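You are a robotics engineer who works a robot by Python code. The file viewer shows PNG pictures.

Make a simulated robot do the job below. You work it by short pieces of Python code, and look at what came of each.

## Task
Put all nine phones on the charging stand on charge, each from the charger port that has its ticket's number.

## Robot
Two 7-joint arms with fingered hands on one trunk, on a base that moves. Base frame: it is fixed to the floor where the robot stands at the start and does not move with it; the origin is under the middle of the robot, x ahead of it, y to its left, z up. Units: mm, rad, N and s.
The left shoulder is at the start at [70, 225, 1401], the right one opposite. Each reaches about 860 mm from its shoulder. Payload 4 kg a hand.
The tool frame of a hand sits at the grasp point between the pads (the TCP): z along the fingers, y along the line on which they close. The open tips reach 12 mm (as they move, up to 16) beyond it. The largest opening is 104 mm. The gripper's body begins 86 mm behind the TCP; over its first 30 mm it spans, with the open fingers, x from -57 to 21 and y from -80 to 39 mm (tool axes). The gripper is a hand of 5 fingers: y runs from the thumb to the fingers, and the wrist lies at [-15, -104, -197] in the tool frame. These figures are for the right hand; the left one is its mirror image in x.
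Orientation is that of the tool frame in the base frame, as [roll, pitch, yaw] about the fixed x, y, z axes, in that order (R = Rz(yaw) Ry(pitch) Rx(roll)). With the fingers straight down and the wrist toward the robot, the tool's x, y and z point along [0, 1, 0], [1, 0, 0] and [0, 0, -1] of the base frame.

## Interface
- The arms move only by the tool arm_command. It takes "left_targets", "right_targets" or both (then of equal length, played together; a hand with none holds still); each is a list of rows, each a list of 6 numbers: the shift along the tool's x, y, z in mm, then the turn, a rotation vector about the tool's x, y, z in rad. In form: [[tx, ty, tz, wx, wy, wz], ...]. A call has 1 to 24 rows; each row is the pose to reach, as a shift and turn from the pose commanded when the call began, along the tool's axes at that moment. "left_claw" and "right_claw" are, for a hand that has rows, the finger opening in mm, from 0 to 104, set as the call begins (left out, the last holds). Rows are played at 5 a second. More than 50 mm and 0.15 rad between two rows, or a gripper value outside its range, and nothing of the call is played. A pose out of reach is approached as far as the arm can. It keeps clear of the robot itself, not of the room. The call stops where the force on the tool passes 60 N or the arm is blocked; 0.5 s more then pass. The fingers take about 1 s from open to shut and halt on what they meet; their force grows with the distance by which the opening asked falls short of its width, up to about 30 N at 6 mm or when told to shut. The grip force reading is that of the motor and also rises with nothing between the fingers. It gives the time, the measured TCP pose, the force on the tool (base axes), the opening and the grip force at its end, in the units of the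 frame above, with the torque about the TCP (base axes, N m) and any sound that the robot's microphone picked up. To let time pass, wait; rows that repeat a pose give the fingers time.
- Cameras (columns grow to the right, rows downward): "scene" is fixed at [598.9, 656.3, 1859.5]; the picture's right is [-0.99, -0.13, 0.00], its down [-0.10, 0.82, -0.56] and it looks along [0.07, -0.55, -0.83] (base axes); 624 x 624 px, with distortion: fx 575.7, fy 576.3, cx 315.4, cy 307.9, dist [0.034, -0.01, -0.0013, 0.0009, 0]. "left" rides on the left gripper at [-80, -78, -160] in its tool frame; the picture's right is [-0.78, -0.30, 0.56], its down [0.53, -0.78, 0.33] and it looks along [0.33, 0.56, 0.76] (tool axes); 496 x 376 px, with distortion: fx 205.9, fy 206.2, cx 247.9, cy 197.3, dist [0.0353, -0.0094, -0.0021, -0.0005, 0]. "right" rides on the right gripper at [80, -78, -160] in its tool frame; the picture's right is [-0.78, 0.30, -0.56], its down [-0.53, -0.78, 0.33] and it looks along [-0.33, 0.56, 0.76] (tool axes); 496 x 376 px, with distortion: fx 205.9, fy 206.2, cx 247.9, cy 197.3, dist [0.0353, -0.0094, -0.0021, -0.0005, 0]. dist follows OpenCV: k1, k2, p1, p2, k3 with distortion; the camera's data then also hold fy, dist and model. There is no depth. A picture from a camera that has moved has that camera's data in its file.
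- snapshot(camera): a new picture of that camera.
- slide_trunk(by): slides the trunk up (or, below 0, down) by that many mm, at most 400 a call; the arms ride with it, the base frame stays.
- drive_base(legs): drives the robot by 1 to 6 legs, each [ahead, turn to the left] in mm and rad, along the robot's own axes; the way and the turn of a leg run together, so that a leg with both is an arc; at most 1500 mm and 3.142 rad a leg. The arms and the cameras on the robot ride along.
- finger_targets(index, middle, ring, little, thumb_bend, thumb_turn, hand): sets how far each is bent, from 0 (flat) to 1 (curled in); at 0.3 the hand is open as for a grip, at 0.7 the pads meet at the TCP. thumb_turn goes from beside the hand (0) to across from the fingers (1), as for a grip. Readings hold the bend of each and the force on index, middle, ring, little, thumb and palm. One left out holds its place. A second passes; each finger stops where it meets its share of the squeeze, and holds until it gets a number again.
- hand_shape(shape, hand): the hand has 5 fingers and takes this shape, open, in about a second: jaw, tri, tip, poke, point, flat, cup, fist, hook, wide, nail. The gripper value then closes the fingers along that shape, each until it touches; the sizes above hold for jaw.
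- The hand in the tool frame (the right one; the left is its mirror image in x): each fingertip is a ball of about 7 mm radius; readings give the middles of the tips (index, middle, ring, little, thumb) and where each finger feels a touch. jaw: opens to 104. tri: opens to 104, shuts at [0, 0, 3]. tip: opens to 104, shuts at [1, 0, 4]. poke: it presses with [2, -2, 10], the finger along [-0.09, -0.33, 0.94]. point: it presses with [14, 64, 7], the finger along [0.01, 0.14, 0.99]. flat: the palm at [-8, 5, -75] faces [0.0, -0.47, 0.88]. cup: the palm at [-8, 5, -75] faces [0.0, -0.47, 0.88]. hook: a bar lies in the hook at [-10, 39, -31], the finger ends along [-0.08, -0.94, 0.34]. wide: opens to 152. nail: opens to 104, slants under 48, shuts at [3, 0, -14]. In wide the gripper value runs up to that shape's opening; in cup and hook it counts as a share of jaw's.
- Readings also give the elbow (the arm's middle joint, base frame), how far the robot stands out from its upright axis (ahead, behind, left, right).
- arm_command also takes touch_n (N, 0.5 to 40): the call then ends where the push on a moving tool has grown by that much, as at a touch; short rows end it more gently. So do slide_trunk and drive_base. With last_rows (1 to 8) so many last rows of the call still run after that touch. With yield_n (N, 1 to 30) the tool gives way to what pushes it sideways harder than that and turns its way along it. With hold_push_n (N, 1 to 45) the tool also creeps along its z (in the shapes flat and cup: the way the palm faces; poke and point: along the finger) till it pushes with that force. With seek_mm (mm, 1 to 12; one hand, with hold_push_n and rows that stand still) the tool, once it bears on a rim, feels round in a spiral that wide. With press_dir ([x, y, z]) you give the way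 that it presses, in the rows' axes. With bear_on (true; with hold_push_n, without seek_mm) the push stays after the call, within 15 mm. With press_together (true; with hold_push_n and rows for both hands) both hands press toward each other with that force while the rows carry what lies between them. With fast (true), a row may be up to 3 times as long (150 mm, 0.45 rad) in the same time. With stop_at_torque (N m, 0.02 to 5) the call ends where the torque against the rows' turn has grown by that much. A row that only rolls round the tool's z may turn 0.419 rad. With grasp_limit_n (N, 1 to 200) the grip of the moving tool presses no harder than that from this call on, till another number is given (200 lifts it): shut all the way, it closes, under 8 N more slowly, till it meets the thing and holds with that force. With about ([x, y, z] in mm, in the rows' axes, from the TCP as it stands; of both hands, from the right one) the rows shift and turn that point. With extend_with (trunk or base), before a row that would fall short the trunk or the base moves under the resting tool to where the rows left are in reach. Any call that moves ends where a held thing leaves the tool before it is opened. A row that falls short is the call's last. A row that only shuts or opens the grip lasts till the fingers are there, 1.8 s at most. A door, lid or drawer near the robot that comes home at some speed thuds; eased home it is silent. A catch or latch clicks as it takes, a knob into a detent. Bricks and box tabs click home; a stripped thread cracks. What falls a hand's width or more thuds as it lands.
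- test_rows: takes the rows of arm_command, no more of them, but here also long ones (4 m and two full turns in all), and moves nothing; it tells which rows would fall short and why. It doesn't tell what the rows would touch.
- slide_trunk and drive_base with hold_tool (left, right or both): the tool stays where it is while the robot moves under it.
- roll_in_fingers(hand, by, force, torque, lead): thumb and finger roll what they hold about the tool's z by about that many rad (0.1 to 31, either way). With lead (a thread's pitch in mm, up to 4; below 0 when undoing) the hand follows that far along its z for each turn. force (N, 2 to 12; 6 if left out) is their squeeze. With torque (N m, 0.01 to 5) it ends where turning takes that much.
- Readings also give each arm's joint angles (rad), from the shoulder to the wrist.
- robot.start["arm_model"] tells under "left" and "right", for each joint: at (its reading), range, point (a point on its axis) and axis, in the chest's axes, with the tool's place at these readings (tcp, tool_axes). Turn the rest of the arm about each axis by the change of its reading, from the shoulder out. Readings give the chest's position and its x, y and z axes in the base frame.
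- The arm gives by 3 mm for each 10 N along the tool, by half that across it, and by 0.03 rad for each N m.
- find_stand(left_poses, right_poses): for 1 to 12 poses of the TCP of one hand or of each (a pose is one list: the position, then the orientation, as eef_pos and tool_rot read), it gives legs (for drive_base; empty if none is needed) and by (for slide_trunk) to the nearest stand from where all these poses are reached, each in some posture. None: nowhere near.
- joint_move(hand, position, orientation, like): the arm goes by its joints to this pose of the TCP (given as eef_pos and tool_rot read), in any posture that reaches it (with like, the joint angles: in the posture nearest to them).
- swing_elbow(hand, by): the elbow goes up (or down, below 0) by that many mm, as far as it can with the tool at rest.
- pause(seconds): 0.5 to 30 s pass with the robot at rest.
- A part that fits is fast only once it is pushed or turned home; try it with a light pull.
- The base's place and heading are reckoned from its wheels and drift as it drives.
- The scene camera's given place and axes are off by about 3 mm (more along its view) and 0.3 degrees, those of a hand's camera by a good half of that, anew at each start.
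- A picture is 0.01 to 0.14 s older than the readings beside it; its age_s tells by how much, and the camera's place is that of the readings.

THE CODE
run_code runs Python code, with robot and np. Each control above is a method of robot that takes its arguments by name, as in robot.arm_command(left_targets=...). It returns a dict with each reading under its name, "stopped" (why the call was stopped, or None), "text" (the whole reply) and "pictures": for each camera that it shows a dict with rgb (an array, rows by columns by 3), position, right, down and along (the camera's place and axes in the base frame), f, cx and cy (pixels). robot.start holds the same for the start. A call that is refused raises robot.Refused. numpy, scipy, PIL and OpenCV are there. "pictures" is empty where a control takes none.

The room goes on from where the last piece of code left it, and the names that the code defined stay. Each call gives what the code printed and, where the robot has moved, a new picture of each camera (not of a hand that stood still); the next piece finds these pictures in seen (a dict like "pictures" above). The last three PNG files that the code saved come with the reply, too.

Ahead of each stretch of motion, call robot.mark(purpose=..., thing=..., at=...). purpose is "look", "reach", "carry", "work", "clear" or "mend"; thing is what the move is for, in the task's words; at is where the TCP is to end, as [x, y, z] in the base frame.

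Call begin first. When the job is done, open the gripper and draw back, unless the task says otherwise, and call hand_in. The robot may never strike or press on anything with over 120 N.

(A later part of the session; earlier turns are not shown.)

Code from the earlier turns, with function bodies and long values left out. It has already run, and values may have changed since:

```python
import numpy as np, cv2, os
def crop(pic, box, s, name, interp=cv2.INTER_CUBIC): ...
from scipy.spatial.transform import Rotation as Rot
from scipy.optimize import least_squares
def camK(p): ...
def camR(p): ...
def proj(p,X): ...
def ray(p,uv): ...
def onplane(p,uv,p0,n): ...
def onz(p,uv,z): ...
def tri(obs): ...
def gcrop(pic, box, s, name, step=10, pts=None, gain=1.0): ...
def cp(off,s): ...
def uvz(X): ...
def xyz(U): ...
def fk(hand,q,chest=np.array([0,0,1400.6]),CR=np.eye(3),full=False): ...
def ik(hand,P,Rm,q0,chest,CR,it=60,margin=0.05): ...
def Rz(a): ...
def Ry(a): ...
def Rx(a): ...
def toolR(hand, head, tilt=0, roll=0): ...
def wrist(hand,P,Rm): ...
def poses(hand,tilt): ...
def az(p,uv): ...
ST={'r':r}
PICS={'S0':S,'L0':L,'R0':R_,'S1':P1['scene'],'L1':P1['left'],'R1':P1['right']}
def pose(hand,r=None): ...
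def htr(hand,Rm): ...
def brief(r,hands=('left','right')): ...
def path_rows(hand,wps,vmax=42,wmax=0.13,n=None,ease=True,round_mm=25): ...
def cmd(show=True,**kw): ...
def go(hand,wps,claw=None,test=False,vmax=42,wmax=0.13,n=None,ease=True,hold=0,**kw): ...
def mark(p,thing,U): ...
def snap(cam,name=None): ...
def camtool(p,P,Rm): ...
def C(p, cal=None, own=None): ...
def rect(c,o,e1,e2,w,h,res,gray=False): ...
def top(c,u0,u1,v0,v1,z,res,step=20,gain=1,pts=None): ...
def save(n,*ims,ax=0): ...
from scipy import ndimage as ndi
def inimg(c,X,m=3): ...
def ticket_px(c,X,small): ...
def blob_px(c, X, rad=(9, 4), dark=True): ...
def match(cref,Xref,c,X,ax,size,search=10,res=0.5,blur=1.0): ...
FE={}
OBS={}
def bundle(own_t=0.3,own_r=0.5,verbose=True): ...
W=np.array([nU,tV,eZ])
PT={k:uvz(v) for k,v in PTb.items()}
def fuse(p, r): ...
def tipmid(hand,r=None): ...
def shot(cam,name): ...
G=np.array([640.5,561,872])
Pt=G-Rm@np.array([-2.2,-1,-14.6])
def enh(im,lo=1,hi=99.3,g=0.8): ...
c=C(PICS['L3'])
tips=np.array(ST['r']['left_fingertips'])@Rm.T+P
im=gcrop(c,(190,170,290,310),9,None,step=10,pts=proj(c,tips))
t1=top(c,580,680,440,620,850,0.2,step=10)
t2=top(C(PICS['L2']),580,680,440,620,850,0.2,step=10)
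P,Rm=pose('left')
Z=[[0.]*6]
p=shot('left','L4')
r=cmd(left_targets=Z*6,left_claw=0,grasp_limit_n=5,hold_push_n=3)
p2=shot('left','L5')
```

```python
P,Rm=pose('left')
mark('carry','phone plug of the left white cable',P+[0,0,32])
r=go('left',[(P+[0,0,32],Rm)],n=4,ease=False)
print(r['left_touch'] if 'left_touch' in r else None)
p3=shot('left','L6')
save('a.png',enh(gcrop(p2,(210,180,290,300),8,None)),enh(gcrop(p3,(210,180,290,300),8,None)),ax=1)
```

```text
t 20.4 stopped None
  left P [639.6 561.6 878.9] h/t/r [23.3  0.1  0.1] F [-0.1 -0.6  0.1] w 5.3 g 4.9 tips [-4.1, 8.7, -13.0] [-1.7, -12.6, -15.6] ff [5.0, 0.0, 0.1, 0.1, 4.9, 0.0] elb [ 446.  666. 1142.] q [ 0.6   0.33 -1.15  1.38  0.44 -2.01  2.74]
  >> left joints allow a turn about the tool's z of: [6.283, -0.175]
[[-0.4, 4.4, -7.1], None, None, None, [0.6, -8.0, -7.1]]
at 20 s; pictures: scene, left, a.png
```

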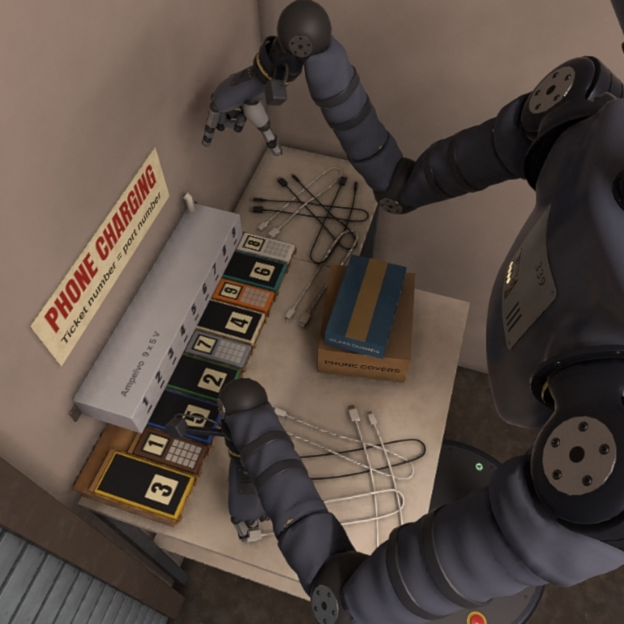

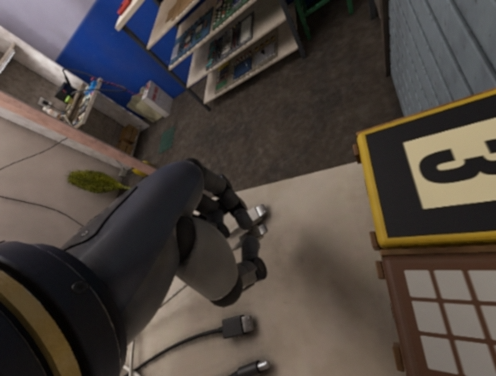

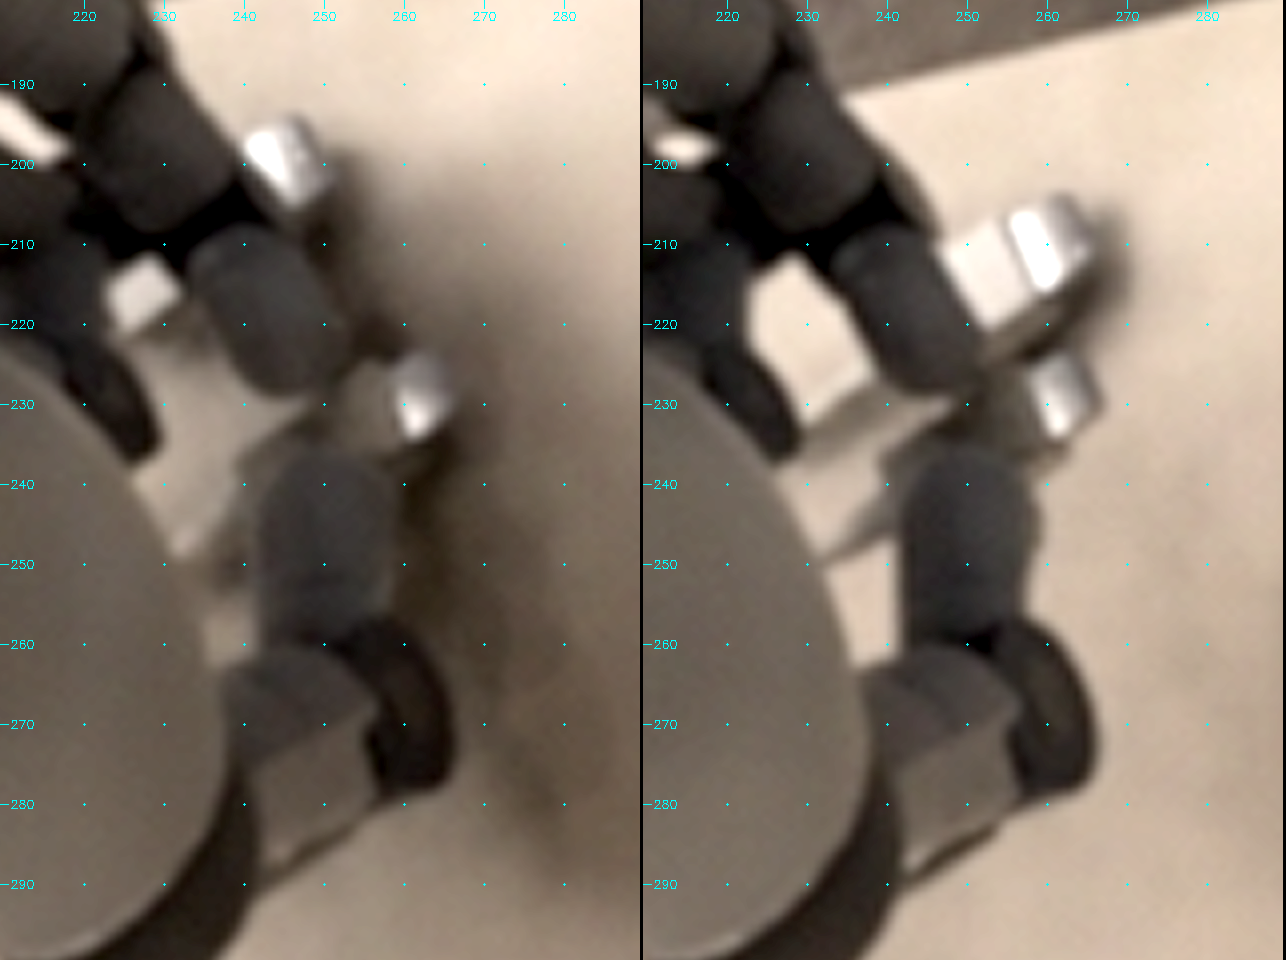

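```python
SM=(1,7,8,9)
GF={}   # generic features on the phones' top: name -> dict(ref pic, pixel, size)
def add_feats(refname,phones):
    c=C(PICS[refname])
    for t in phones:
        vc=PT['t%d'%t][1]; z=PT['t%d'%t][2]
        if t in SM: L_=[(750+10.3*i+5.2,vc+s*6.4,12) for i in (0,2) for s in(-1,1)]+[(745.5,vc+s*18.5,11) for s in(-1,1)]+[(796,vc+s*18.5,11) for s in(-1,1)]
        else: L_=[(u,vc+s*20,14) for u in(759,801) for s in(-1,1)]+[(770,vc,26)]
        for i,(u,v,sz) in enumerate(L_):
            f='g%d_%d'%(t,i); X=np.array([u,v,z])
            if f in GF or not inimg(c,X+np.array([[a*sz/2,b*sz/2,0] for a in(-1,1) for b in(-1,1)])): continue
            GF[f]=dict(ref=refname,px=proj(c,X)[0],size=(sz,sz)); PT[f]=X; OBS[(refname,f)]=GF[f]['px']
def observe(name,search=3.5,th=0.9,skip=(),verbose=True):
    c=C(PICS[name]); n=0; ds=[]
    fs=[(f,g['ref'],g['px'],g['size']) for f,g in GF.items()]+[(f,'S0',v[0],v[2]) for f,v in FE.items() if f[0]=='t']
    for f,ref,px,size in fs:
        if ref==name or f in skip or not inimg(c,PT[f]): continue
        cr=C(PICS[ref]); Xr=onz(cr,px,PT[f][2])
        d=np.linalg.norm(PT[f]-c['position'])/c['f']; dr=np.linalg.norm(PT[f]-cr['position'])/cr['f']
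        if d>size[0]/6.5: continue
        m=match(cr,Xr,c,PT[f],'z',size,search=search,res=0.25,blur=max(0.6,0.7*max(d,dr)))
        if m is not None and m[2]>th: OBS[(name,f)]=m[0]; n+=1; ds.append(np.r_[(m[1]-PT[f])[:2]])
        else: OBS.pop((name,f),None)
    if verbose: print(name,n,'feats; shift',np.mean(ds,0) if n else None,np.std(ds,0) if n else None)
    return n
add_feats('L2',(3,1,5,2)); add_feats('R1',(7,4,9,6,8))
for k in ('L3','L4','L5','L6','L1','R0','S0'): observe(k)
sd=bundle(0.45,0.8)
print({f:PT[f].round(1) for f in ('t3','t1','t5','port3')})
for f in GF:
    if f[1] in '31': print(f,PT[f].round(1),sum(1 for k in OBS if k[1]==f),end='; ')
```

```text
L3 4 feats; shift [-1.19  0.4 ] [0.25 0.5 ]
L4 4 feats; shift [-1.67  0.91] [0.28 0.53]
L5 4 feats; shift [-0.55  1.1 ] [0.25 0.4 ]
L6 6 feats; shift [-1.08  1.05] [0.23 0.34]
L1 8 feats; shift [ 0.07 -0.02] [0.16 0.03]
R0 7 feats; shift [-0.03  0.1 ] [0.15 0.08]
S0 27 feats; shift [-0.01  0.1 ] [0.21 0.26]
cost 67.07364353141708 n 205
{'scene': array([-0.82,  3.33, -1.89, -0.97,  4.27, -0.58]), 'left': array([ 0.01,  0.74,  1.47,  5.43,  2.19, -3.71]), 'right': array([ 0.65, -0.97, -1.01,  0.35,  1.13, -2.72]), 'drift': array([-8.64,  3.94, -7.81])}
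sd [1.9  1.57 1.59 1.26 1.82 2.09 0.89 0.7  1.11 1.81 1.3  1.73 1.04 0.98 1.37 1.72 1.76 1.66 0.96 0.86 1.18]
L0 rms 0.09 max pK2A 0.3 [ 0.11  0.4   0.03 -0.97  0.44  0.06]
L1 rms 0.09 max port3 0.27 [ 0.31 -0.61  0.03  1.09  0.2  -0.76]
L2 rms 0.05 max g3_0 0.23 [-0.95 -0.02 -0.28  0.28 -0.5   0.38]
L3 rms 0.05 max g1_5 0.1 [ 0.33 -0.35  0.4   0.3   0.11  0.2 ]
L4 rms 0.03 max g1_1 0.05 [ 0.72 -0.06 -0.01 -0.16  0.03 -0.25]
L5 rms 0.02 max g3_1 0.04 [-0.52  0.31  0.08 -0.15 -0.17 -0.04]
L6 rms 0.05 max g3_0 0.1 [-0.18  0.35 -0.18 -0.05  0.02  0.12]
R0 rms 0.09 max pK2A 0.38 [ 0.09 -0.05  0.46 -0.39  0.74  0.11]
R1 rms 0.05 max port9 0.2 [-0.03 -0.04 -0.5   0.41 -0.64 -0.29]
S0 rms 0.10 max pK1A 0.58 None
{'t3': array([778.8, 576.7, 912.9]), 't1': array([822.3, 511.6, 912.9]), 't5': array([778.9, 446.4, 912.9]), 'port3': array([827.2, 390.1, 994. ])}
g3_0 [758.4 557.3 912.7] 6; g3_1 [758.  596.5 912.8] 6; g3_2 [799.8 556.9 912.8] 2; g3_3 [799.  596.1 913.6] 2; g3_4 [768.7 576.7 913. ] 4; g1_0 [754.  505.2 913. ] 3; g1_1 [754.1 518.  912.8] 6; g1_2 [774.7 505.2 912.9] 2; g1_3 [774.8 518.  912.8] 2; g1_4 [743.3 492.7 914.2] 1; g1_5 [744.5 529.9 912.9] 5; g1_6 [801.8 495.6 906.5] 1; g1_7 [792.8 529.1 914.6] 1;
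at 20 s; pictures: none, as the robot has not moved
```

```python
DIM={'C':dict(body=(22,12,6),metal=(6.7,8.3,2.6)),'A':dict(body=(24,16,8),metal=(12,12,4.5)),'B':dict(body=(22,7.5,7.5),metal=(9,3.8,3.8))}
# plug frame: origin at the middle of the body's front face, x toward the tip, z up
def boxes(kind,dim=None):
    d=dim or DIM[kind]; (l,w,h),(ml,mw,mh)=d['body'],d['metal']
    return [(-l,0,w/2,h/2),(0,ml,mw/2,mh/2)]
def wire(kind,dim=None):
    E=[]
    for x0,x1,a,b in boxes(kind,dim):
        if kind=='B':
            t=np.linspace(0,2*np.pi,17)
            for x in(x0,x1): E+=[((x,a*np.cos(t[i]),a*np.sin(t[i])),(x,a*np.cos(t[i+1]),a*np.sin(t[i+1]))) for i in range(16)]
            continue
        cs=[(a,b),(-a,b),(-a,-b),(a,-b)]
        for i in range(4):
            p,q=cs[i],cs[(i+1)%4]
            E+=[((x0,*p),(x1,*p)),((x0,*p),(x0,*q)),((x1,*p),(x1,*q))]
    E.append(((boxes(kind,dim)[0][0],0,0),(-45,0,0)))
    return np.array(E,float)
def plugR(h,pitch=0,roll=0): return Rz(h)@Ry(-pitch)@Rx(roll)   # pitch>0: tip up
def ov(c,kind,O,Rp,half=22,s=14,dim=None,lines=True,extra=None,ctr=-6):
    uv=proj(c,O+Rp@np.array([ctr,0,0]))[0]; x0,y0=int(uv[0]-half),int(uv[1]-half)
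    im=np.ascontiguousarray(enh(gcrop(c,(x0,y0,x0+2*half,y0+2*half),s,None,step=0)))
    f=lambda q:tuple(np.round(((q-[x0,y0]+.5)*s-.5)*16).astype(int).tolist())
    if lines:
        for a,b in wire(kind,dim):
            q=proj(c,np.array([a,b])@Rp.T+O); cv2.line(im,f(q[0]),f(q[1]),(0,255,0),1,cv2.LINE_AA,4)
    if extra is not None:
        for a,b in extra:
            q=proj(c,np.array([a,b])); cv2.line(im,f(q[0]),f(q[1]),(255,0,0),1,cv2.LINE_AA,4)
    return im
O=np.array([648.7,564.0,853.6]); Rp=plugR(22.5)
cs=[C(PICS[k]) for k in('L2','L3','L4')]
save('a.png',np.concatenate([ov(c,'C',O,Rp,20,11) for c in cs],1),np.concatenate([ov(c,'C',O,Rp,20,11,lines=False) for c in cs],1))
O2=np.array([613.5,485.5,854.6]); Rp2=plugR(12)
save('b.png',np.concatenate([ov(c,'A',O2,Rp2,27,8) for c in cs],1),np.concatenate([ov(c,'A',O2,Rp2,27,8,lines=False) for c in cs],1))
```

```text
at 20 s; pictures: a.png, b.png
```

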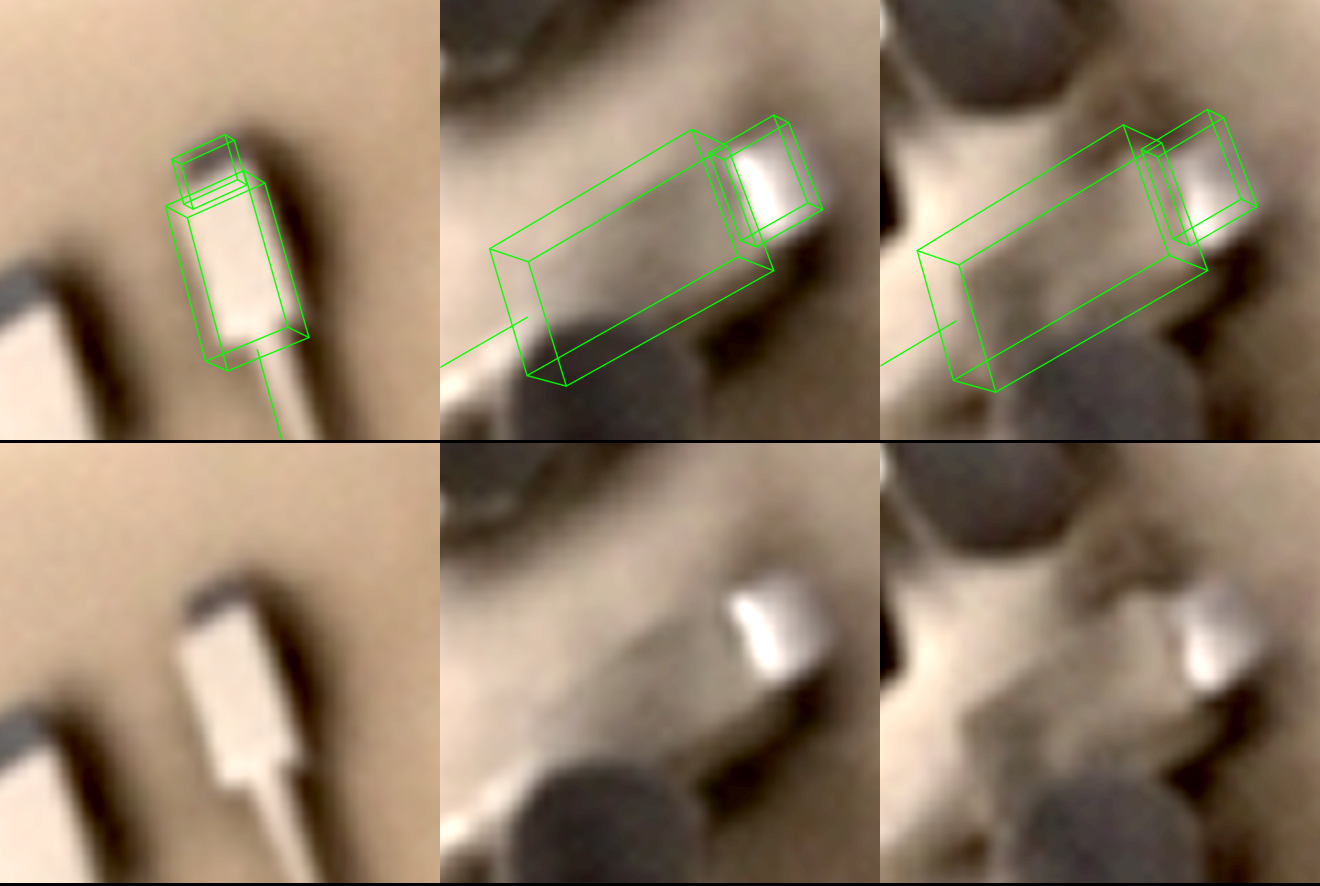

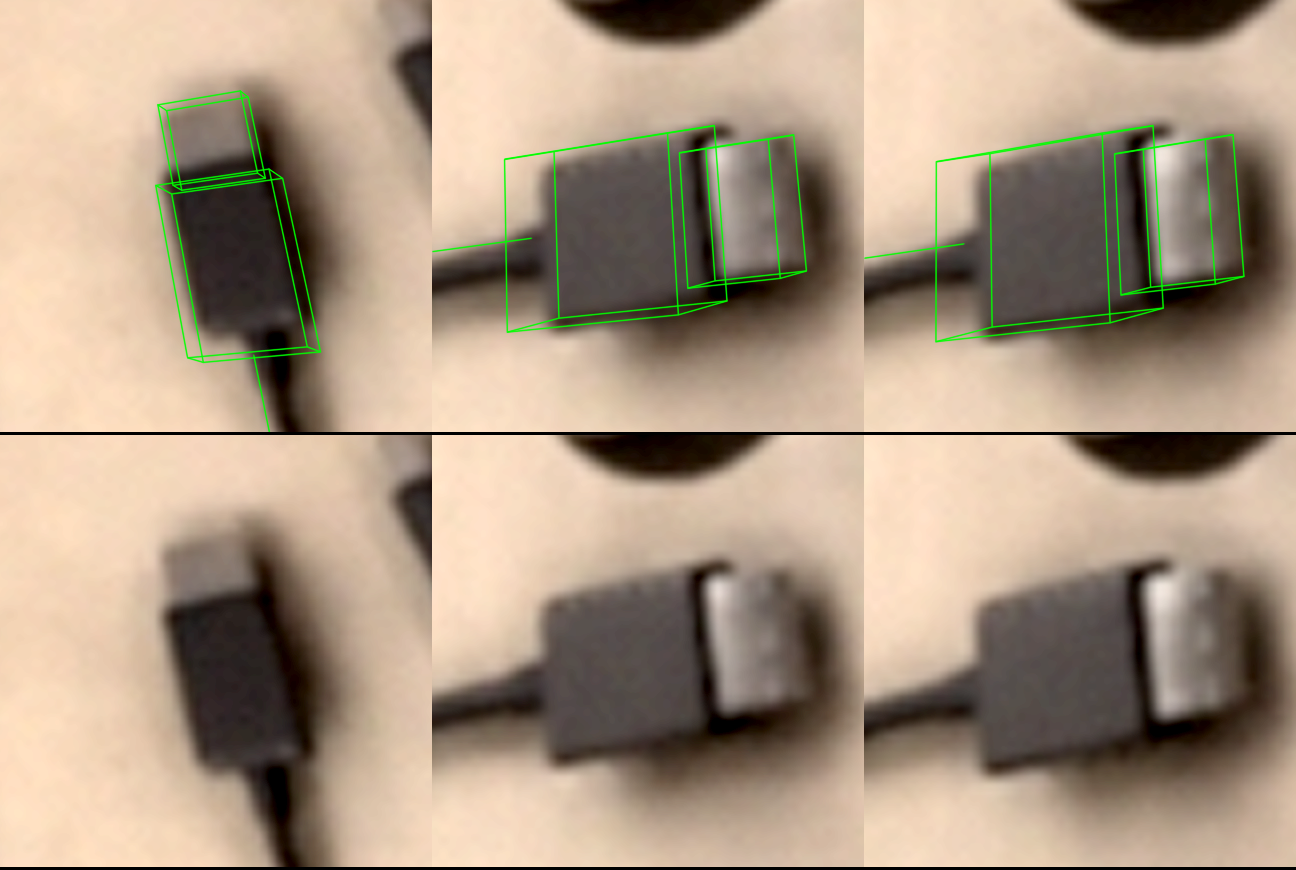

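```python
def solids(kind,dim=None):
    d=dim or DIM[kind]; (l,w,h),(ml,mw,mh)=d['body'],d['metal']
    def prism(x0,x1,a,b,rnd,a0=None):
        if rnd:
            t=(np.arange(12)+.5)*np.pi/6; cs=np.c_[a*np.cos(t),b*np.sin(t)]*1.02
        else: cs=np.array([(a,-b),(a,b),(-a,b),(-a,-b)])
        n=len(cs); A=np.c_[np.full(n,x0),cs*(1 if a0 is None else a0/a)]; B=np.c_[np.full(n,x1),cs]
        F=[(np.array([A[i],A[(i+1)%n],B[(i+1)%n],B[i]]),('s' if rnd else 's%d'%i)) for i in range(n)]
        F+=[(B,'f'),(A[::-1],'r')]
        return F
    return [('c',prism(-l-9,-l,2.4,2.4,True,2.0)),('b',prism(-l,0,w/2,h/2,kind=='B')),('m',prism(0,ml,mw/2,mh/2,kind=='B'))]
def render(c,kind,O,Rp,box,dim=None,ss=6,sig=0.75):
    x0,y0,x1,y1=box; H,Wd=(y1-y0)*ss,(x1-x0)*ss
    cam=Rp.T@(c['position']-O); so=solids(kind,dim); l=(dim or DIM[kind])['body'][0]
    order=[0,1,2] if cam[0]>0 else ([2,1,0] if cam[0]<-l else [0,2,1])
    masks={}
    for i in order:
        nm,F=so[i]; cur={}
        for V,lab in F:
            nrm=np.cross(V[1]-V[0],V[2]-V[1])
            if nrm@(cam-V[0])<=0: continue
            q=(proj(c,V@Rp.T+O)-[x0,y0]+.5)*ss-.5
            # exact half-plane coverage
            cur.setdefault(nm+lab,[]).append(q)
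        tot=np.zeros((H,Wd),np.float32); new={}
        for k,qs in cur.items():
            q=cv2.convexHull(np.concatenate(qs).astype(np.float32),returnPoints=True)[:,0,:].astype(float)
            m=np.zeros((H,Wd),np.float32)
            a=np.maximum(np.floor(q.min(0)-1).astype(int),0); b=np.minimum(np.ceil(q.max(0)+2).astype(int),[Wd,H])
            if len(q)>=3 and np.all(b>a):
                xx,yy=np.meshgrid(np.arange(a[0],b[0],dtype=np.float32),np.arange(a[1],b[1],dtype=np.float32)); cen=q.mean(0); mm=np.ones_like(xx)
                for j in range(len(q)):
                    e=q[(j+1)%len(q)]-q[j]; le=np.hypot(*e)
                    if le<1e-6: continue
                    nn=np.array([-e[1],e[0]])/le
                    if nn@(cen-q[j])<0: nn=-nn
                    mm=np.minimum(mm,np.clip((xx-q[j][0])*nn[0]+(yy-q[j][1])*nn[1]+.5,0,1))
                m[a[1]:b[1],a[0]:b[0]]=mm
            new[k]=m
        if nm+'s' in new:
            for k in (nm+'f',nm+'r'):
                if k in new: new[nm+'s']=new[nm+'s']*(1-new[k])
        for m in new.values(): tot+=m
        tot=np.minimum(tot,1)
        for k in masks: masks[k]=masks[k]*(1-tot)
        masks.update(new)
    out={}
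    for k,m in masks.items():
        out[k]=cv2.GaussianBlur(m.reshape(H//ss,ss,Wd//ss,ss).mean((1,3)),(0,0),sig)
    return out
def prep(c,kind,O,Rp,occ=None,grow=3.5,xmin=-40):
    V=np.concatenate([V for _,F in solids(kind) for V,_ in F]); q=proj(c,V@Rp.T+O)
    h,w=c['rgb'].shape[:2]
    a=np.maximum(np.floor(q.min(0)-grow-4).astype(int),0); b=np.minimum(np.ceil(q.max(0)+grow+5).astype(int),[w,h]); box=(a[0],a[1],b[0],b[1])
    sil=sum(render(c,kind,O,Rp,box).values())>0.4
    m=ndi.distance_transform_edt(~sil)<=grow
    yy,xx=np.mgrid[box[1]:box[3],box[0]:box[2]]
    e=proj(c,np.array([[-DIM[kind]['body'][0]-7,0,0],[0,0,0]])@Rp.T+O); d=e[1]-e[0]
    m&=((xx-e[0][0])*d[0]+(yy-e[0][1])*d[1])>0
    if occ is not None: m&=~occ[box[1]:box[3],box[0]:box[2]]
    return dict(c=c,box=box,m=m,img=c['rgb'][box[1]:box[3],box[0]:box[2]].astype(float),xx=(xx-xx.mean())/12,yy=(yy-yy.mean())/12)
def synth(v,kind,O,Rp,dim=None,sig=0.75,full=False):
    ms=render(v['c'],kind,O,Rp,v['box'],dim,sig=sig); x,y=v['xx'],v['yy']; tot=np.clip(sum(ms.values()),0,1); bg=1-tot
    B=[bg*f for f in(1,x,y,x*x,x*y,y*y)]; reg=[0]*6
    g=cv2.GaussianBlur(tot,(0,0),2.5); gy,gx=np.gradient(g)
    B+=[bg*g,bg*gx*4,bg*gy*4]; reg+=[0.02]*3
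    for k in sorted(ms):
        m=ms[k]; s=m.sum()+1e-6; cx,cy=(m*x).sum()/s,(m*y).sum()/s
        B+=[m,m*(x-cx),m*(y-cy)]; reg+=[0.05,0.1 if k[0]=='m' else 0.3,0.1 if k[0]=='m' else 0.3]
    Bf=np.stack([b*np.ones_like(x) for b in B],-1); A=Bf[v['m']]; Y=v['img'][v['m']]; mu=Y.mean(0)
    co=np.linalg.solve(A.T@A+np.diag(np.array(reg)**2+1e-6),A.T@(Y-mu))
    if full: return Bf@co+mu
    return (A@co+mu-Y).ravel()
def fitplug(views,kind,x0,sig0,mk,sig=0.75,verbose=True,noise=4.0):
    # mk(x)->(O,Rp,dim) ; sig0 prior widths
    x0=np.array(x0,float); sig0=np.array(sig0,float)
    def res(d):
        O,Rp,dim=mk(x0+d)
        return np.concatenate([synth(v,kind,O,Rp,dim,sig)/(noise*v.get('w',1)*2) for v in views]+[d/sig0])
    def jac(d):
        J=[]
        for i in range(len(d)):
            e=np.zeros(len(d)); e[i]=0.06; J.append((res(d+e)-res(d-e))/0.12)
        return np.array(J).T
    s=least_squares(res,np.zeros(len(x0)),jac=jac,loss='soft_l1',f_scale=1.5,max_nfev=30,xtol=1e-3,ftol=1e-4)
    sd=np.sqrt(np.diag(np.linalg.inv(s.jac.T@s.jac)))
    if verbose: print(' fit',(x0+s.x).round(2),'sd',sd.round(2),'rms %.1f'%(np.sqrt((s.fun**2).mean())*noise*2))
    return x0+s.x
def showfit(views,kind,O,Rp,dim=None,s=9):
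    ims=[]
    for v in views:
        a=v['img']; b=np.where(v['m'][...,None],synth(v,kind,O,Rp,dim,full=True),a*0.5)
        ims.append(enh(np.concatenate([cv2.resize(np.clip(t,0,255).astype(np.uint8),None,fx=s,fy=s,interpolation=cv2.INTER_CUBIC) for t in(a,b)],0)))
    return ims
import time; t0=time.time()
cs=[C(PICS[k]) for k in('L2','L3','L4','L6')]
O2=np.array([615.,485.,855.]); Rp2=plugR(14)
vs=[prep(c,'A',O2,Rp2) for c in cs]
mk=lambda x:(x[:3],plugR(x[3]),dict(body=tuple(x[4:7]),metal=tuple(x[7:10])))
xa=fitplug(vs,'A',[615,485,855,14,22,15.5,7.5,12,12,4.5],[3,3,3,5,3,2,1.5,2,1,0.5],mk)
save('a.png',*showfit(vs,'A',*mk(xa),s=6),ax=1); print(time.time()-t0)
```

```text
fit [615.67 486.3  853.79  16.31  22.59  14.45   5.48   9.35  12.57   2.37] sd [0.06 0.02 0.08 0.06 0.07 0.04 0.14 0.09 0.04 0.15] rms 5.9
10.844247817993164
at 20 s; pictures: a.png
```

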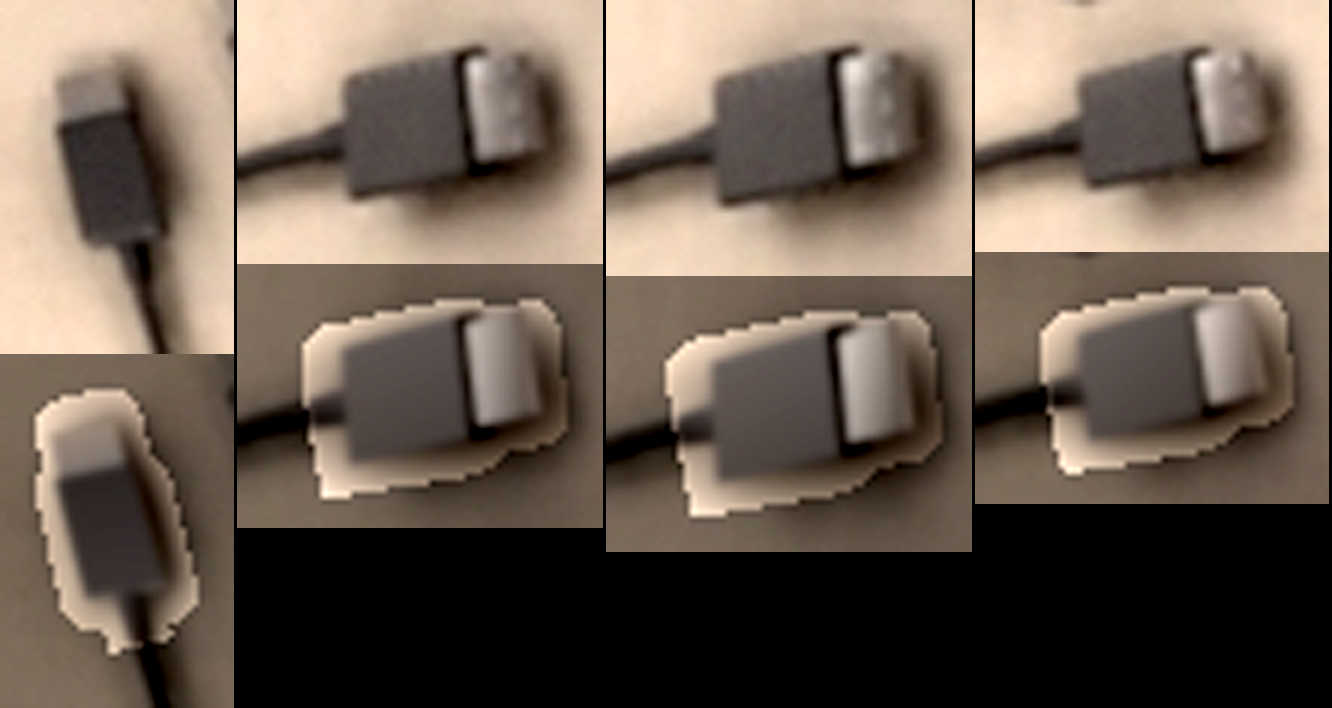

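```python
def caps(*cs):
    m=np.zeros((376,496),np.uint8)
    for a,b,r_ in cs: cv2.line(m,(int(a[0]*16),int(a[1]*16)),(int(b[0]*16),int(b[1]*16)),1,int(round(2*r_)),cv2.LINE_8,4)
    return m>0
c2=C(PICS['L2'])
mkC=lambda x:(x[:3],plugR(x[3]),dict(body=tuple(x[4:7]),metal=tuple(x[7:10])))
v=[prep(c2,'C',np.array([661.5,367,853.5]),plugR(-4))]
x=fitplug(v,'C',[661.5,367,853.5,-4,21,12,6,6.7,8.3,2.6],[3,3,.1,5,3,2,.3,2,1,0.3],mkC); ims=showfit(v,'C',*mkC(x),s=6)
v=[prep(c2,'A',np.array([663.5,400,854]),plugR(-3))]
x=fitplug(v,'A',[663.5,400,854,-3,23,16,7,11,12,4.5],[3,3,.1,5,3,2,.3,2,1,0.3],mkC); ims+=showfit(v,'A',*mkC(x),s=6)
O=np.array([649.5,563.6,853.3]); Rp=plugR(24)
occ={'L2':None,'L3':caps(((252,252),(252,270),10)),'L4':caps(((252,250),(252,270),10),((242,214),(236,207),9.5)),'L5':caps(((250,244),(250,270),10),((245,221),(238,212),9.5))}
vs=[prep(C(PICS[k]),'C',O,Rp,occ[k]) for k in ('L2','L3','L4')]
xc=fitplug(vs,'C',[*O,24,21,12,6,6.7,8.3,2.6],[3,3,3,5,1,.5,.5,1,.5,0.3],mkC); ims+=showfit(vs,'C',*mkC(xc),s=7)
save('a.png',*ims,ax=1)
```

```text
fit [661.79 367.86 853.49  -6.47  20.1   11.26   5.58  13.71   6.76   2.71] sd [0.06 0.05 0.1  0.1  0.08 0.06 0.28 2.88 0.19 0.3 ] rms 3.3
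 fit [662.97 400.05 854.    -3.15  21.94  15.54   7.4    9.1   13.03   4.51] sd [0.09 0.04 0.1  0.09 0.12 0.06 0.39 0.19 0.16 0.3 ] rms 3.5
 fit [650.03 563.54 850.68  22.47  20.83  10.89   5.59   5.02   8.1    4.56] sd [0.12 0.07 0.2  0.2  0.12 0.11 0.22 0.12 0.11 0.26] rms 5.2
at 20 s; pictures: a.png
```

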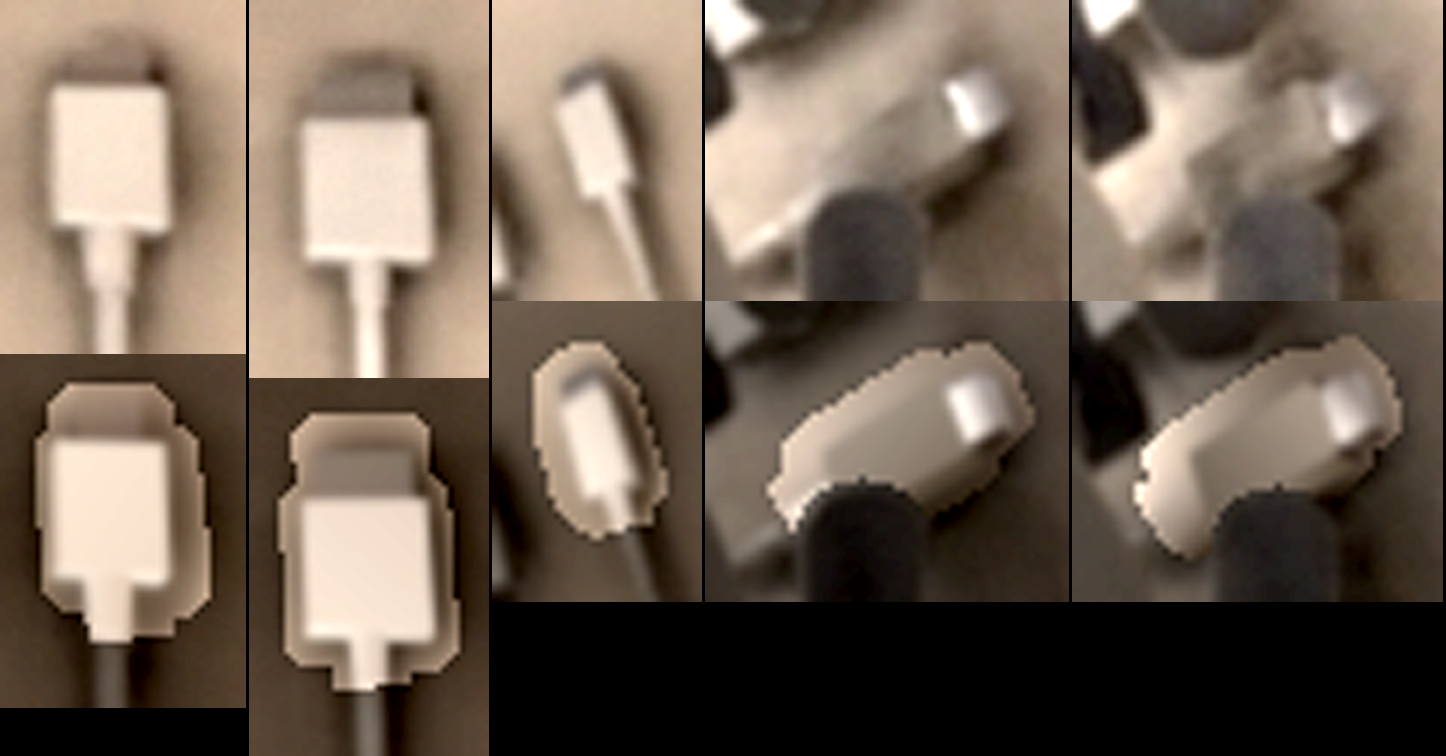

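```python
zt=PT['t3'][2]
for k in ('L3','L6'):
    c=C(PICS[k]); print(k,c['position'])
    g=rect(c,[745,577,zt],[0,-1,0],[-1,0,0],30,40,0.1).astype(float).mean(1); b=g[:,0]-g[:,2]; y=g.mean(1)
    us=765-np.arange(len(b))*0.1; db=np.gradient(ndi.gaussian_filter1d(b,2)); dy=np.gradient(ndi.gaussian_filter1d(y,2))
    print(' screen edge',us[200+db[200:260].argmax()],'front',us[250+db[250:320].argmin()],'ticket',us[dy[:120].argmin()])
c=C(PICS['L2']); SOCK={}
for uf in (736.0,736.8):
  for t in (3,1,5,2):
    o=blob_px(c,[uf,PT['t%d'%t][1],906],(4.5,1.6) if t!=1 else (2.5,2.2)); print(uf,t,o[1],'dv %.2f'%(o[1][1]-PT['t%d'%t][1]),'dz %.2f'%(o[1][2]-zt))
save('a.png',enh(rect(c,[736.8,475,906],[0,-1,0],[0,0,-1],290,30,0.21)),top(C(PICS['L3']),725,765,490,625,zt,0.1,step=5))
```

```text
L3 [ 742.24  520.64 1016.67]
 screen edge 742.1 front 737.6 ticket 758.3
L6 [ 742.73  520.41 1037.83]
 screen edge 742.1 front 737.6 ticket 758.3
736.0 3 [736.   576.28 905.  ] dv -0.47 dz -7.93
736.0 1 [736.   510.98 907.03] dv -0.66 dz -5.91
736.0 5 [736.   446.01 907.01] dv -0.37 dz -5.93
736.0 2 [736.   370.08 906.94] dv -0.17 dz -6.00
736.8 3 [736.8  577.07 904.01] dv 0.32 dz -8.92
736.8 1 [736.8  511.44 906.01] dv -0.20 dz -6.92
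736.8 5 [736.8  446.16 906.01] dv -0.22 dz -6.92
736.8 2 [736.8  369.83 905.92] dv -0.42 dz -7.01
at 20 s; pictures: a.png
```

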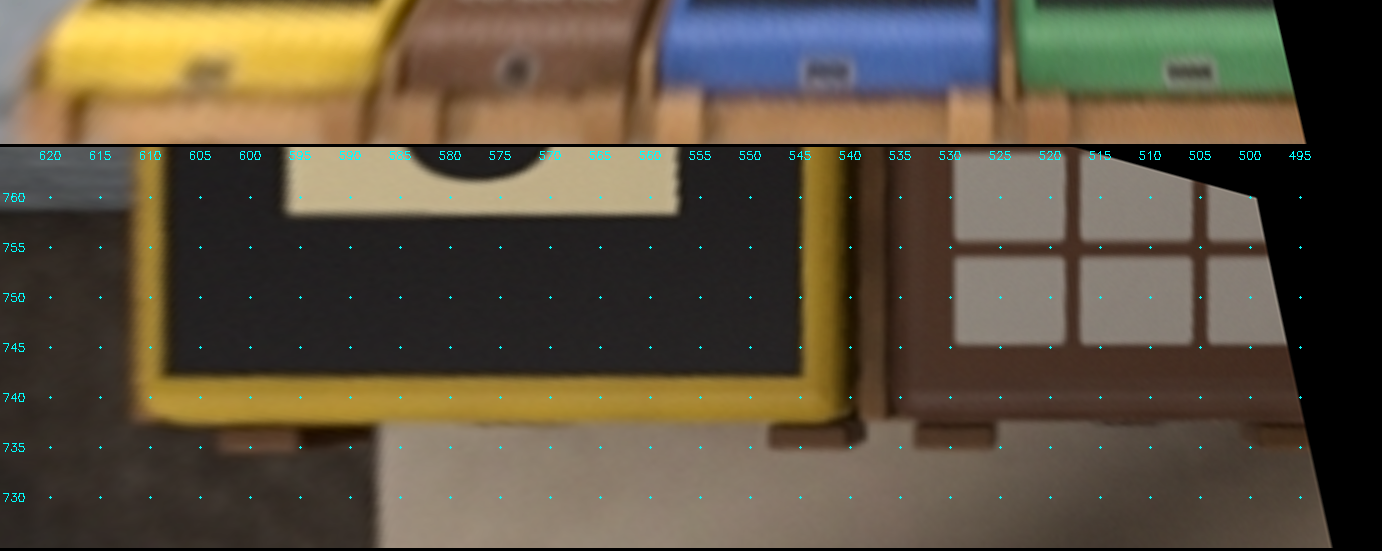

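```python
DIM['C']=dict(body=(20.2,11.5,6.2),metal=(6.3,8.3,2.8)); DIM['A']=dict(body=(22.2,15.5,7.5),metal=(10,12.3,4.4))
mk6=lambda x:(x[:3],plugR(*x[3:6]),None)
vs=[prep(C(PICS[k]),'C',O,Rp,occ[k]) for k in ('L2','L3','L4')]
x=fitplug(vs,'C',[650,563.5,851.7,23,0,0],[3,3,1,5,.3,.3],mk6)
for k in ('L5',):
    v=[prep(C(PICS[k]),'C',x[:3],plugR(x[3]),occ['L5'])]
    x5=fitplug(v,'C',x,[1,1,.1,3,.3,.3],mk6)
def tocam(c,O,Rp): Rc=np.array([c['right'],c['down'],c['along']]); return Rc@(O-c['position']),Rc@Rp
def fromcam(c,o,rp): Rc=np.array([c['right'],c['down'],c['along']]); return c['position']+Rc.T@o,Rc.T@rp
def hpr(Rp): a=Rot.from_matrix(Rp).as_euler('ZYX',degrees=True); return np.array([a[0],-a[1],a[2]])
INH=tocam(C(PICS['L5']),x5[:3],plugR(*x5[3:]))
c6=C(PICS['L6']); O6,R6=fromcam(c6,*INH); print(O6,hpr(R6))
v6=[prep(c6,'C',O6,R6,occ['L5'])]
x6=fitplug(v6,'C',[*O6,*hpr(R6)],[1,1,.3,3,3,3],mk6)
P,Rm=pose('left'); print('in tool',Rm.T@(O6-P))
save('a.png',ov(C(PICS['L5']),'C',x5[:3],plugR(*x5[3:]),20,14),ov(c6,'C',O6,R6,20,14),ax=1); save('b.png',*showfit(v,'C',*mk6(x5)),*showfit(v6,'C',*mk6(x6)),ax=1)
def target_for(hand,O,Rp,Ot,Rt):
    # tool pose that brings the held plug from (O,Rp) to (Ot,Rt)
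    P,Rm=pose(hand); Q=Rt@Rp.T; return Ot+Q@(P-O),Q@Rm
SOCK={t:np.array([737.2,PT['t%d'%t][1],PT['t3'][2]-6.7]) for t in range(1,10)}
T=target_for('left',O6,R6,SOCK[3]-[6.3+8,0,0],np.eye(3)); print(T[0],htr('left',T[1]))
_=go('left',[T],test=True)
```

```text
fit [649.51 563.54 850.43  23.03   0.5   -1.35] sd [0.1  0.06 0.17 0.26 0.41 0.67] rms 5.2
 fit [648.02 564.46 850.43  27.96  10.99  -1.64] sd [0.09 0.08 0.1  0.65 0.93 0.37] rms 9.8
[648.73 564.69 880.67] [27.93 11.   -1.75]
 fit [648.95 565.03 880.85  30.24   7.76 -11.74] sd [0.2  0.11 0.32 0.48 0.83 1.34] rms 5.4
in tool [-9.64 -0.75 -1.76]
[713.19 578.27 906.37] [ -4.56 -11.05   1.01]
6 every row is in reach
left fingertips at the last pose, as now bent (base frame): [[816.0, 440.0, 919.0], [809.0, 429.0, 965.0], [794.0, 430.0, 974.0], [783.0, 433.0, 982.0], [809.0, 420.0, 921.0]]
at 20 s; pictures: scene, a.png, b.png
```

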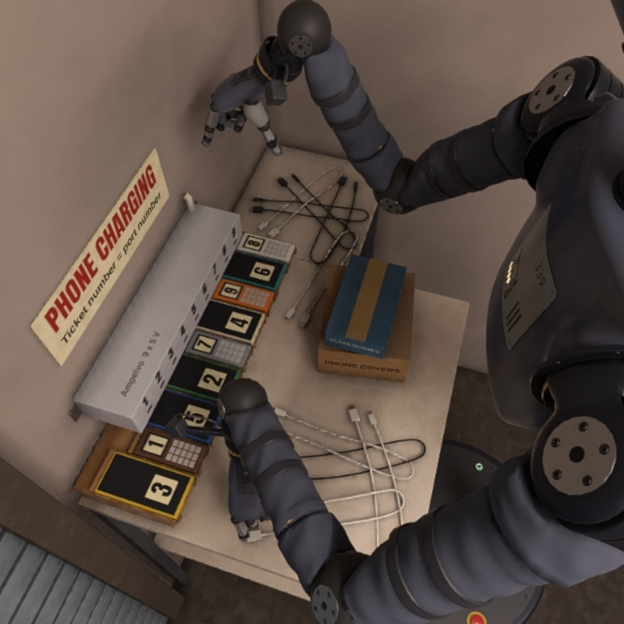

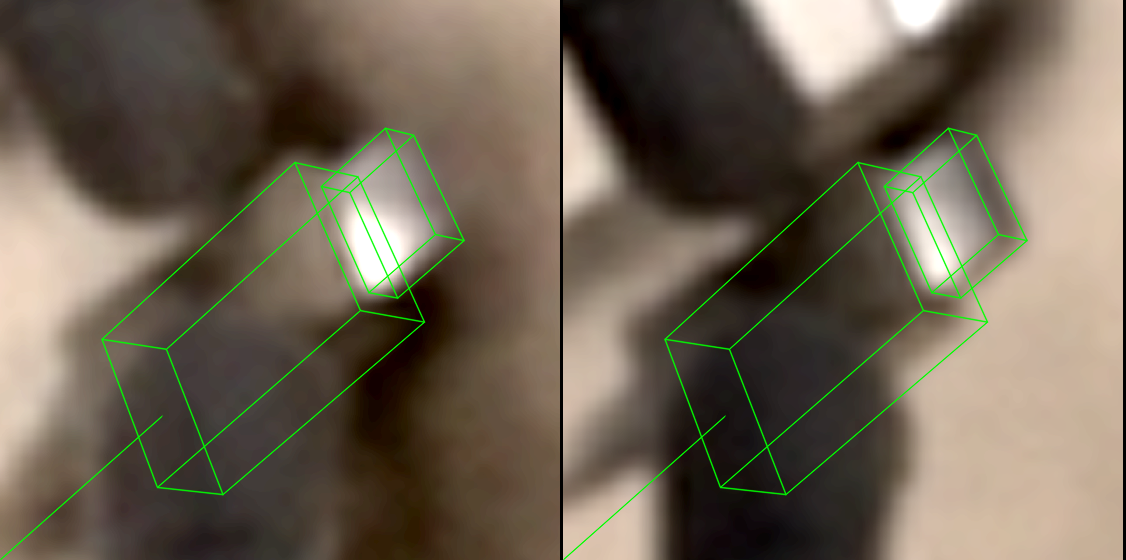

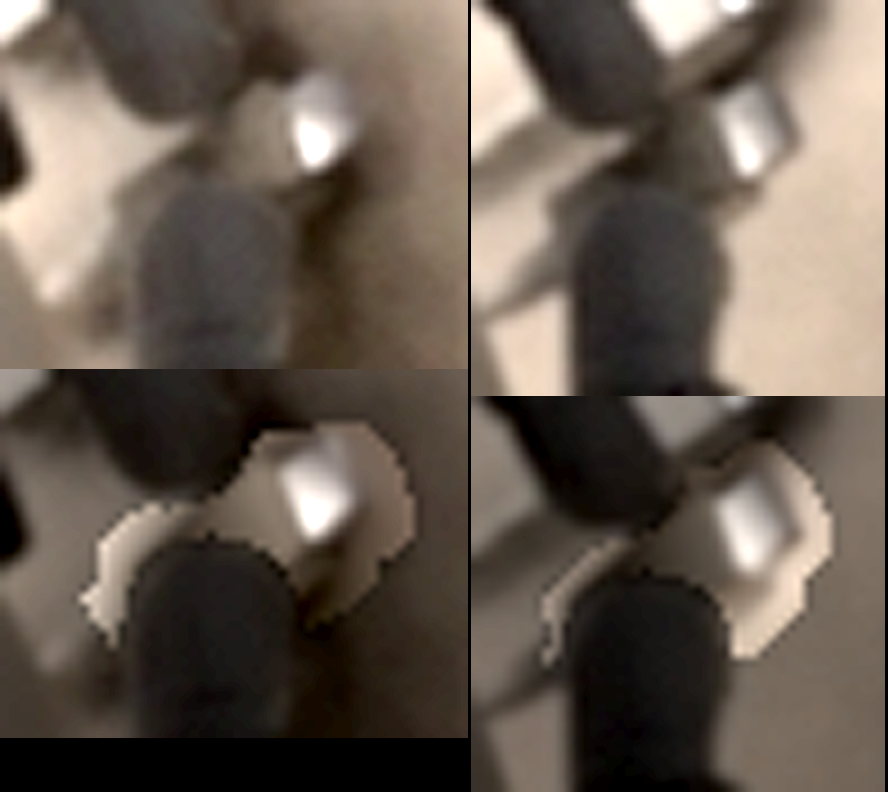

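```python
ZT=849.
def chest(r=None):
    r=r or ST['r']; return uvz(r['chest position']), W@np.array(r['chest axes']).T
HC=[((-15,-104,-197),(-15,-104,-197),50),((-15,-104,-197),(-15,-50,-125),42),((0,-35,-110),(8,22,-68),20),((-35,-35,-110),(-42,22,-72),18),((-18,-35,-110),(-18,22,-70),20),
    ((10,25,-65),(5,42,-35),12),((5,42,-35),(2,14,-14),9),((-10,25,-65),(-10,20,-28),11),((-27,25,-65),(-27,18,-33),11),((-44,25,-70),(-42,14,-42),10),
    ((3,-35,-95),(2,-45,-45),19),((2,-45,-45),(1,-40,-20),12),((1,-40,-20),(1,-15,-15),9),((83,-84,-168),(83,-84,-168),25),((83,-84,-168),(15,-85,-172),11)]
def spheres(hand,P,Rm,elbow=None,sho=None):
    s=np.array([1 if hand=='right' else -1,1,1]); out=[]
    cs=[(P+Rm@(np.array(a)*s),P+Rm@(np.array(b)*s),r_) for a,b,r_ in HC]
    if elbow is not None: cs+=[(cs[0][0],elbow,46),(elbow,sho,56)]
    for a,b,r_ in cs:
        n=max(1,int(np.ceil(np.linalg.norm(b-a)/(0.8*r_)))+1)
        for t in np.linspace(0,1,n): out.append(np.r_[a+(b-a)*t,r_])
    return np.array(out)
# boxes: centre, half sizes, heading
BOX={'table':([643,315,ZT-15],[288,310,15],0),'table2':([770,-165,ZT-15],[160,170,15],0),'stand':([832,311,882],[98,302,31],0),'charger':([879,298,1004],[52,220,31],0),
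     'wall':([1030,200,1200],[100,1500,1200],0),'wallR':([500,-432,1200],[900,100,1200],0),'blue':([553,154,960],[58,95,22],0),'brown':([547,155,893],[86,112,44],11),'frame':([915,680,1200],[28,35,1200],0),'pipe':([910,95,1060],[14,14,28],0)}
def clear_env(sp,skip=()):
    out={}
    for k,(c_,h,a) in BOX.items():
        if k in skip: continue
        d=np.abs((sp[:,:3]-c_)@Rz(a))-h
        out[k]=(np.linalg.norm(np.maximum(d,0),axis=1)+np.minimum(d.max(1),0)-sp[:,3]).min()
    return out
def clear_pair(a,b): return (np.linalg.norm(a[:,None,:3]-b[None,:,:3],axis=2)-a[:,None,3]-b[None,:,3]).min()
def armsph(hand,q,ch=None):
    ch=ch or chest(); P,Rm,pts,_=fk(hand,q,ch[0],ch[1],True); return spheres(hand,P,Rm,pts[3],pts[1])
def boxcorners(k):
    c_,h,a=BOX[k]; return np.array([np.array(c_)+Rz(a)@(np.array(h)*[i,j,1]) for i in(-1,1) for j in(-1,1)])
pS=dict(seen['scene']); pS.update(cam='scene',pre=True); cS_=C(pS)
sp=np.vstack([armsph(h,ST['r'][h+'_joint angles']) for h in('left','right')])
im=np.ascontiguousarray(gcrop(cS_,(0,0,624,624),2.2,None,step=0,pts=proj(cS_,np.vstack([boxcorners(k) for k in('table','table2','stand','charger','blue','brown')])),gain=1.4))
for s_ in sp:
    q=proj(cS_,s_[:3])[0]; d=np.linalg.norm(s_[:3]-cS_['position']); cv2.circle(im,(int(q[0]*2.2),int(q[1]*2.2)),int(s_[3]/d*576*2.2),(0,255,0),1)
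save('a.png',im)
for h in('left','right'): print(h,fk(h,ST['r'][h+'_joint angles'],*chest())[0]-pose(h)[0])
print(chest())
```

```text
left [-0.7  -0.85 -0.22]
right [-0.77  0.87 -0.05]
(array([ 232.29,  321.67, 1400.3 ]), array([[ 0.99, -0.13,  0.  ],
       [ 0.13,  0.99,  0.  ],
       [-0.  , -0.  ,  1.  ]]))
at 20 s; pictures: a.png
```

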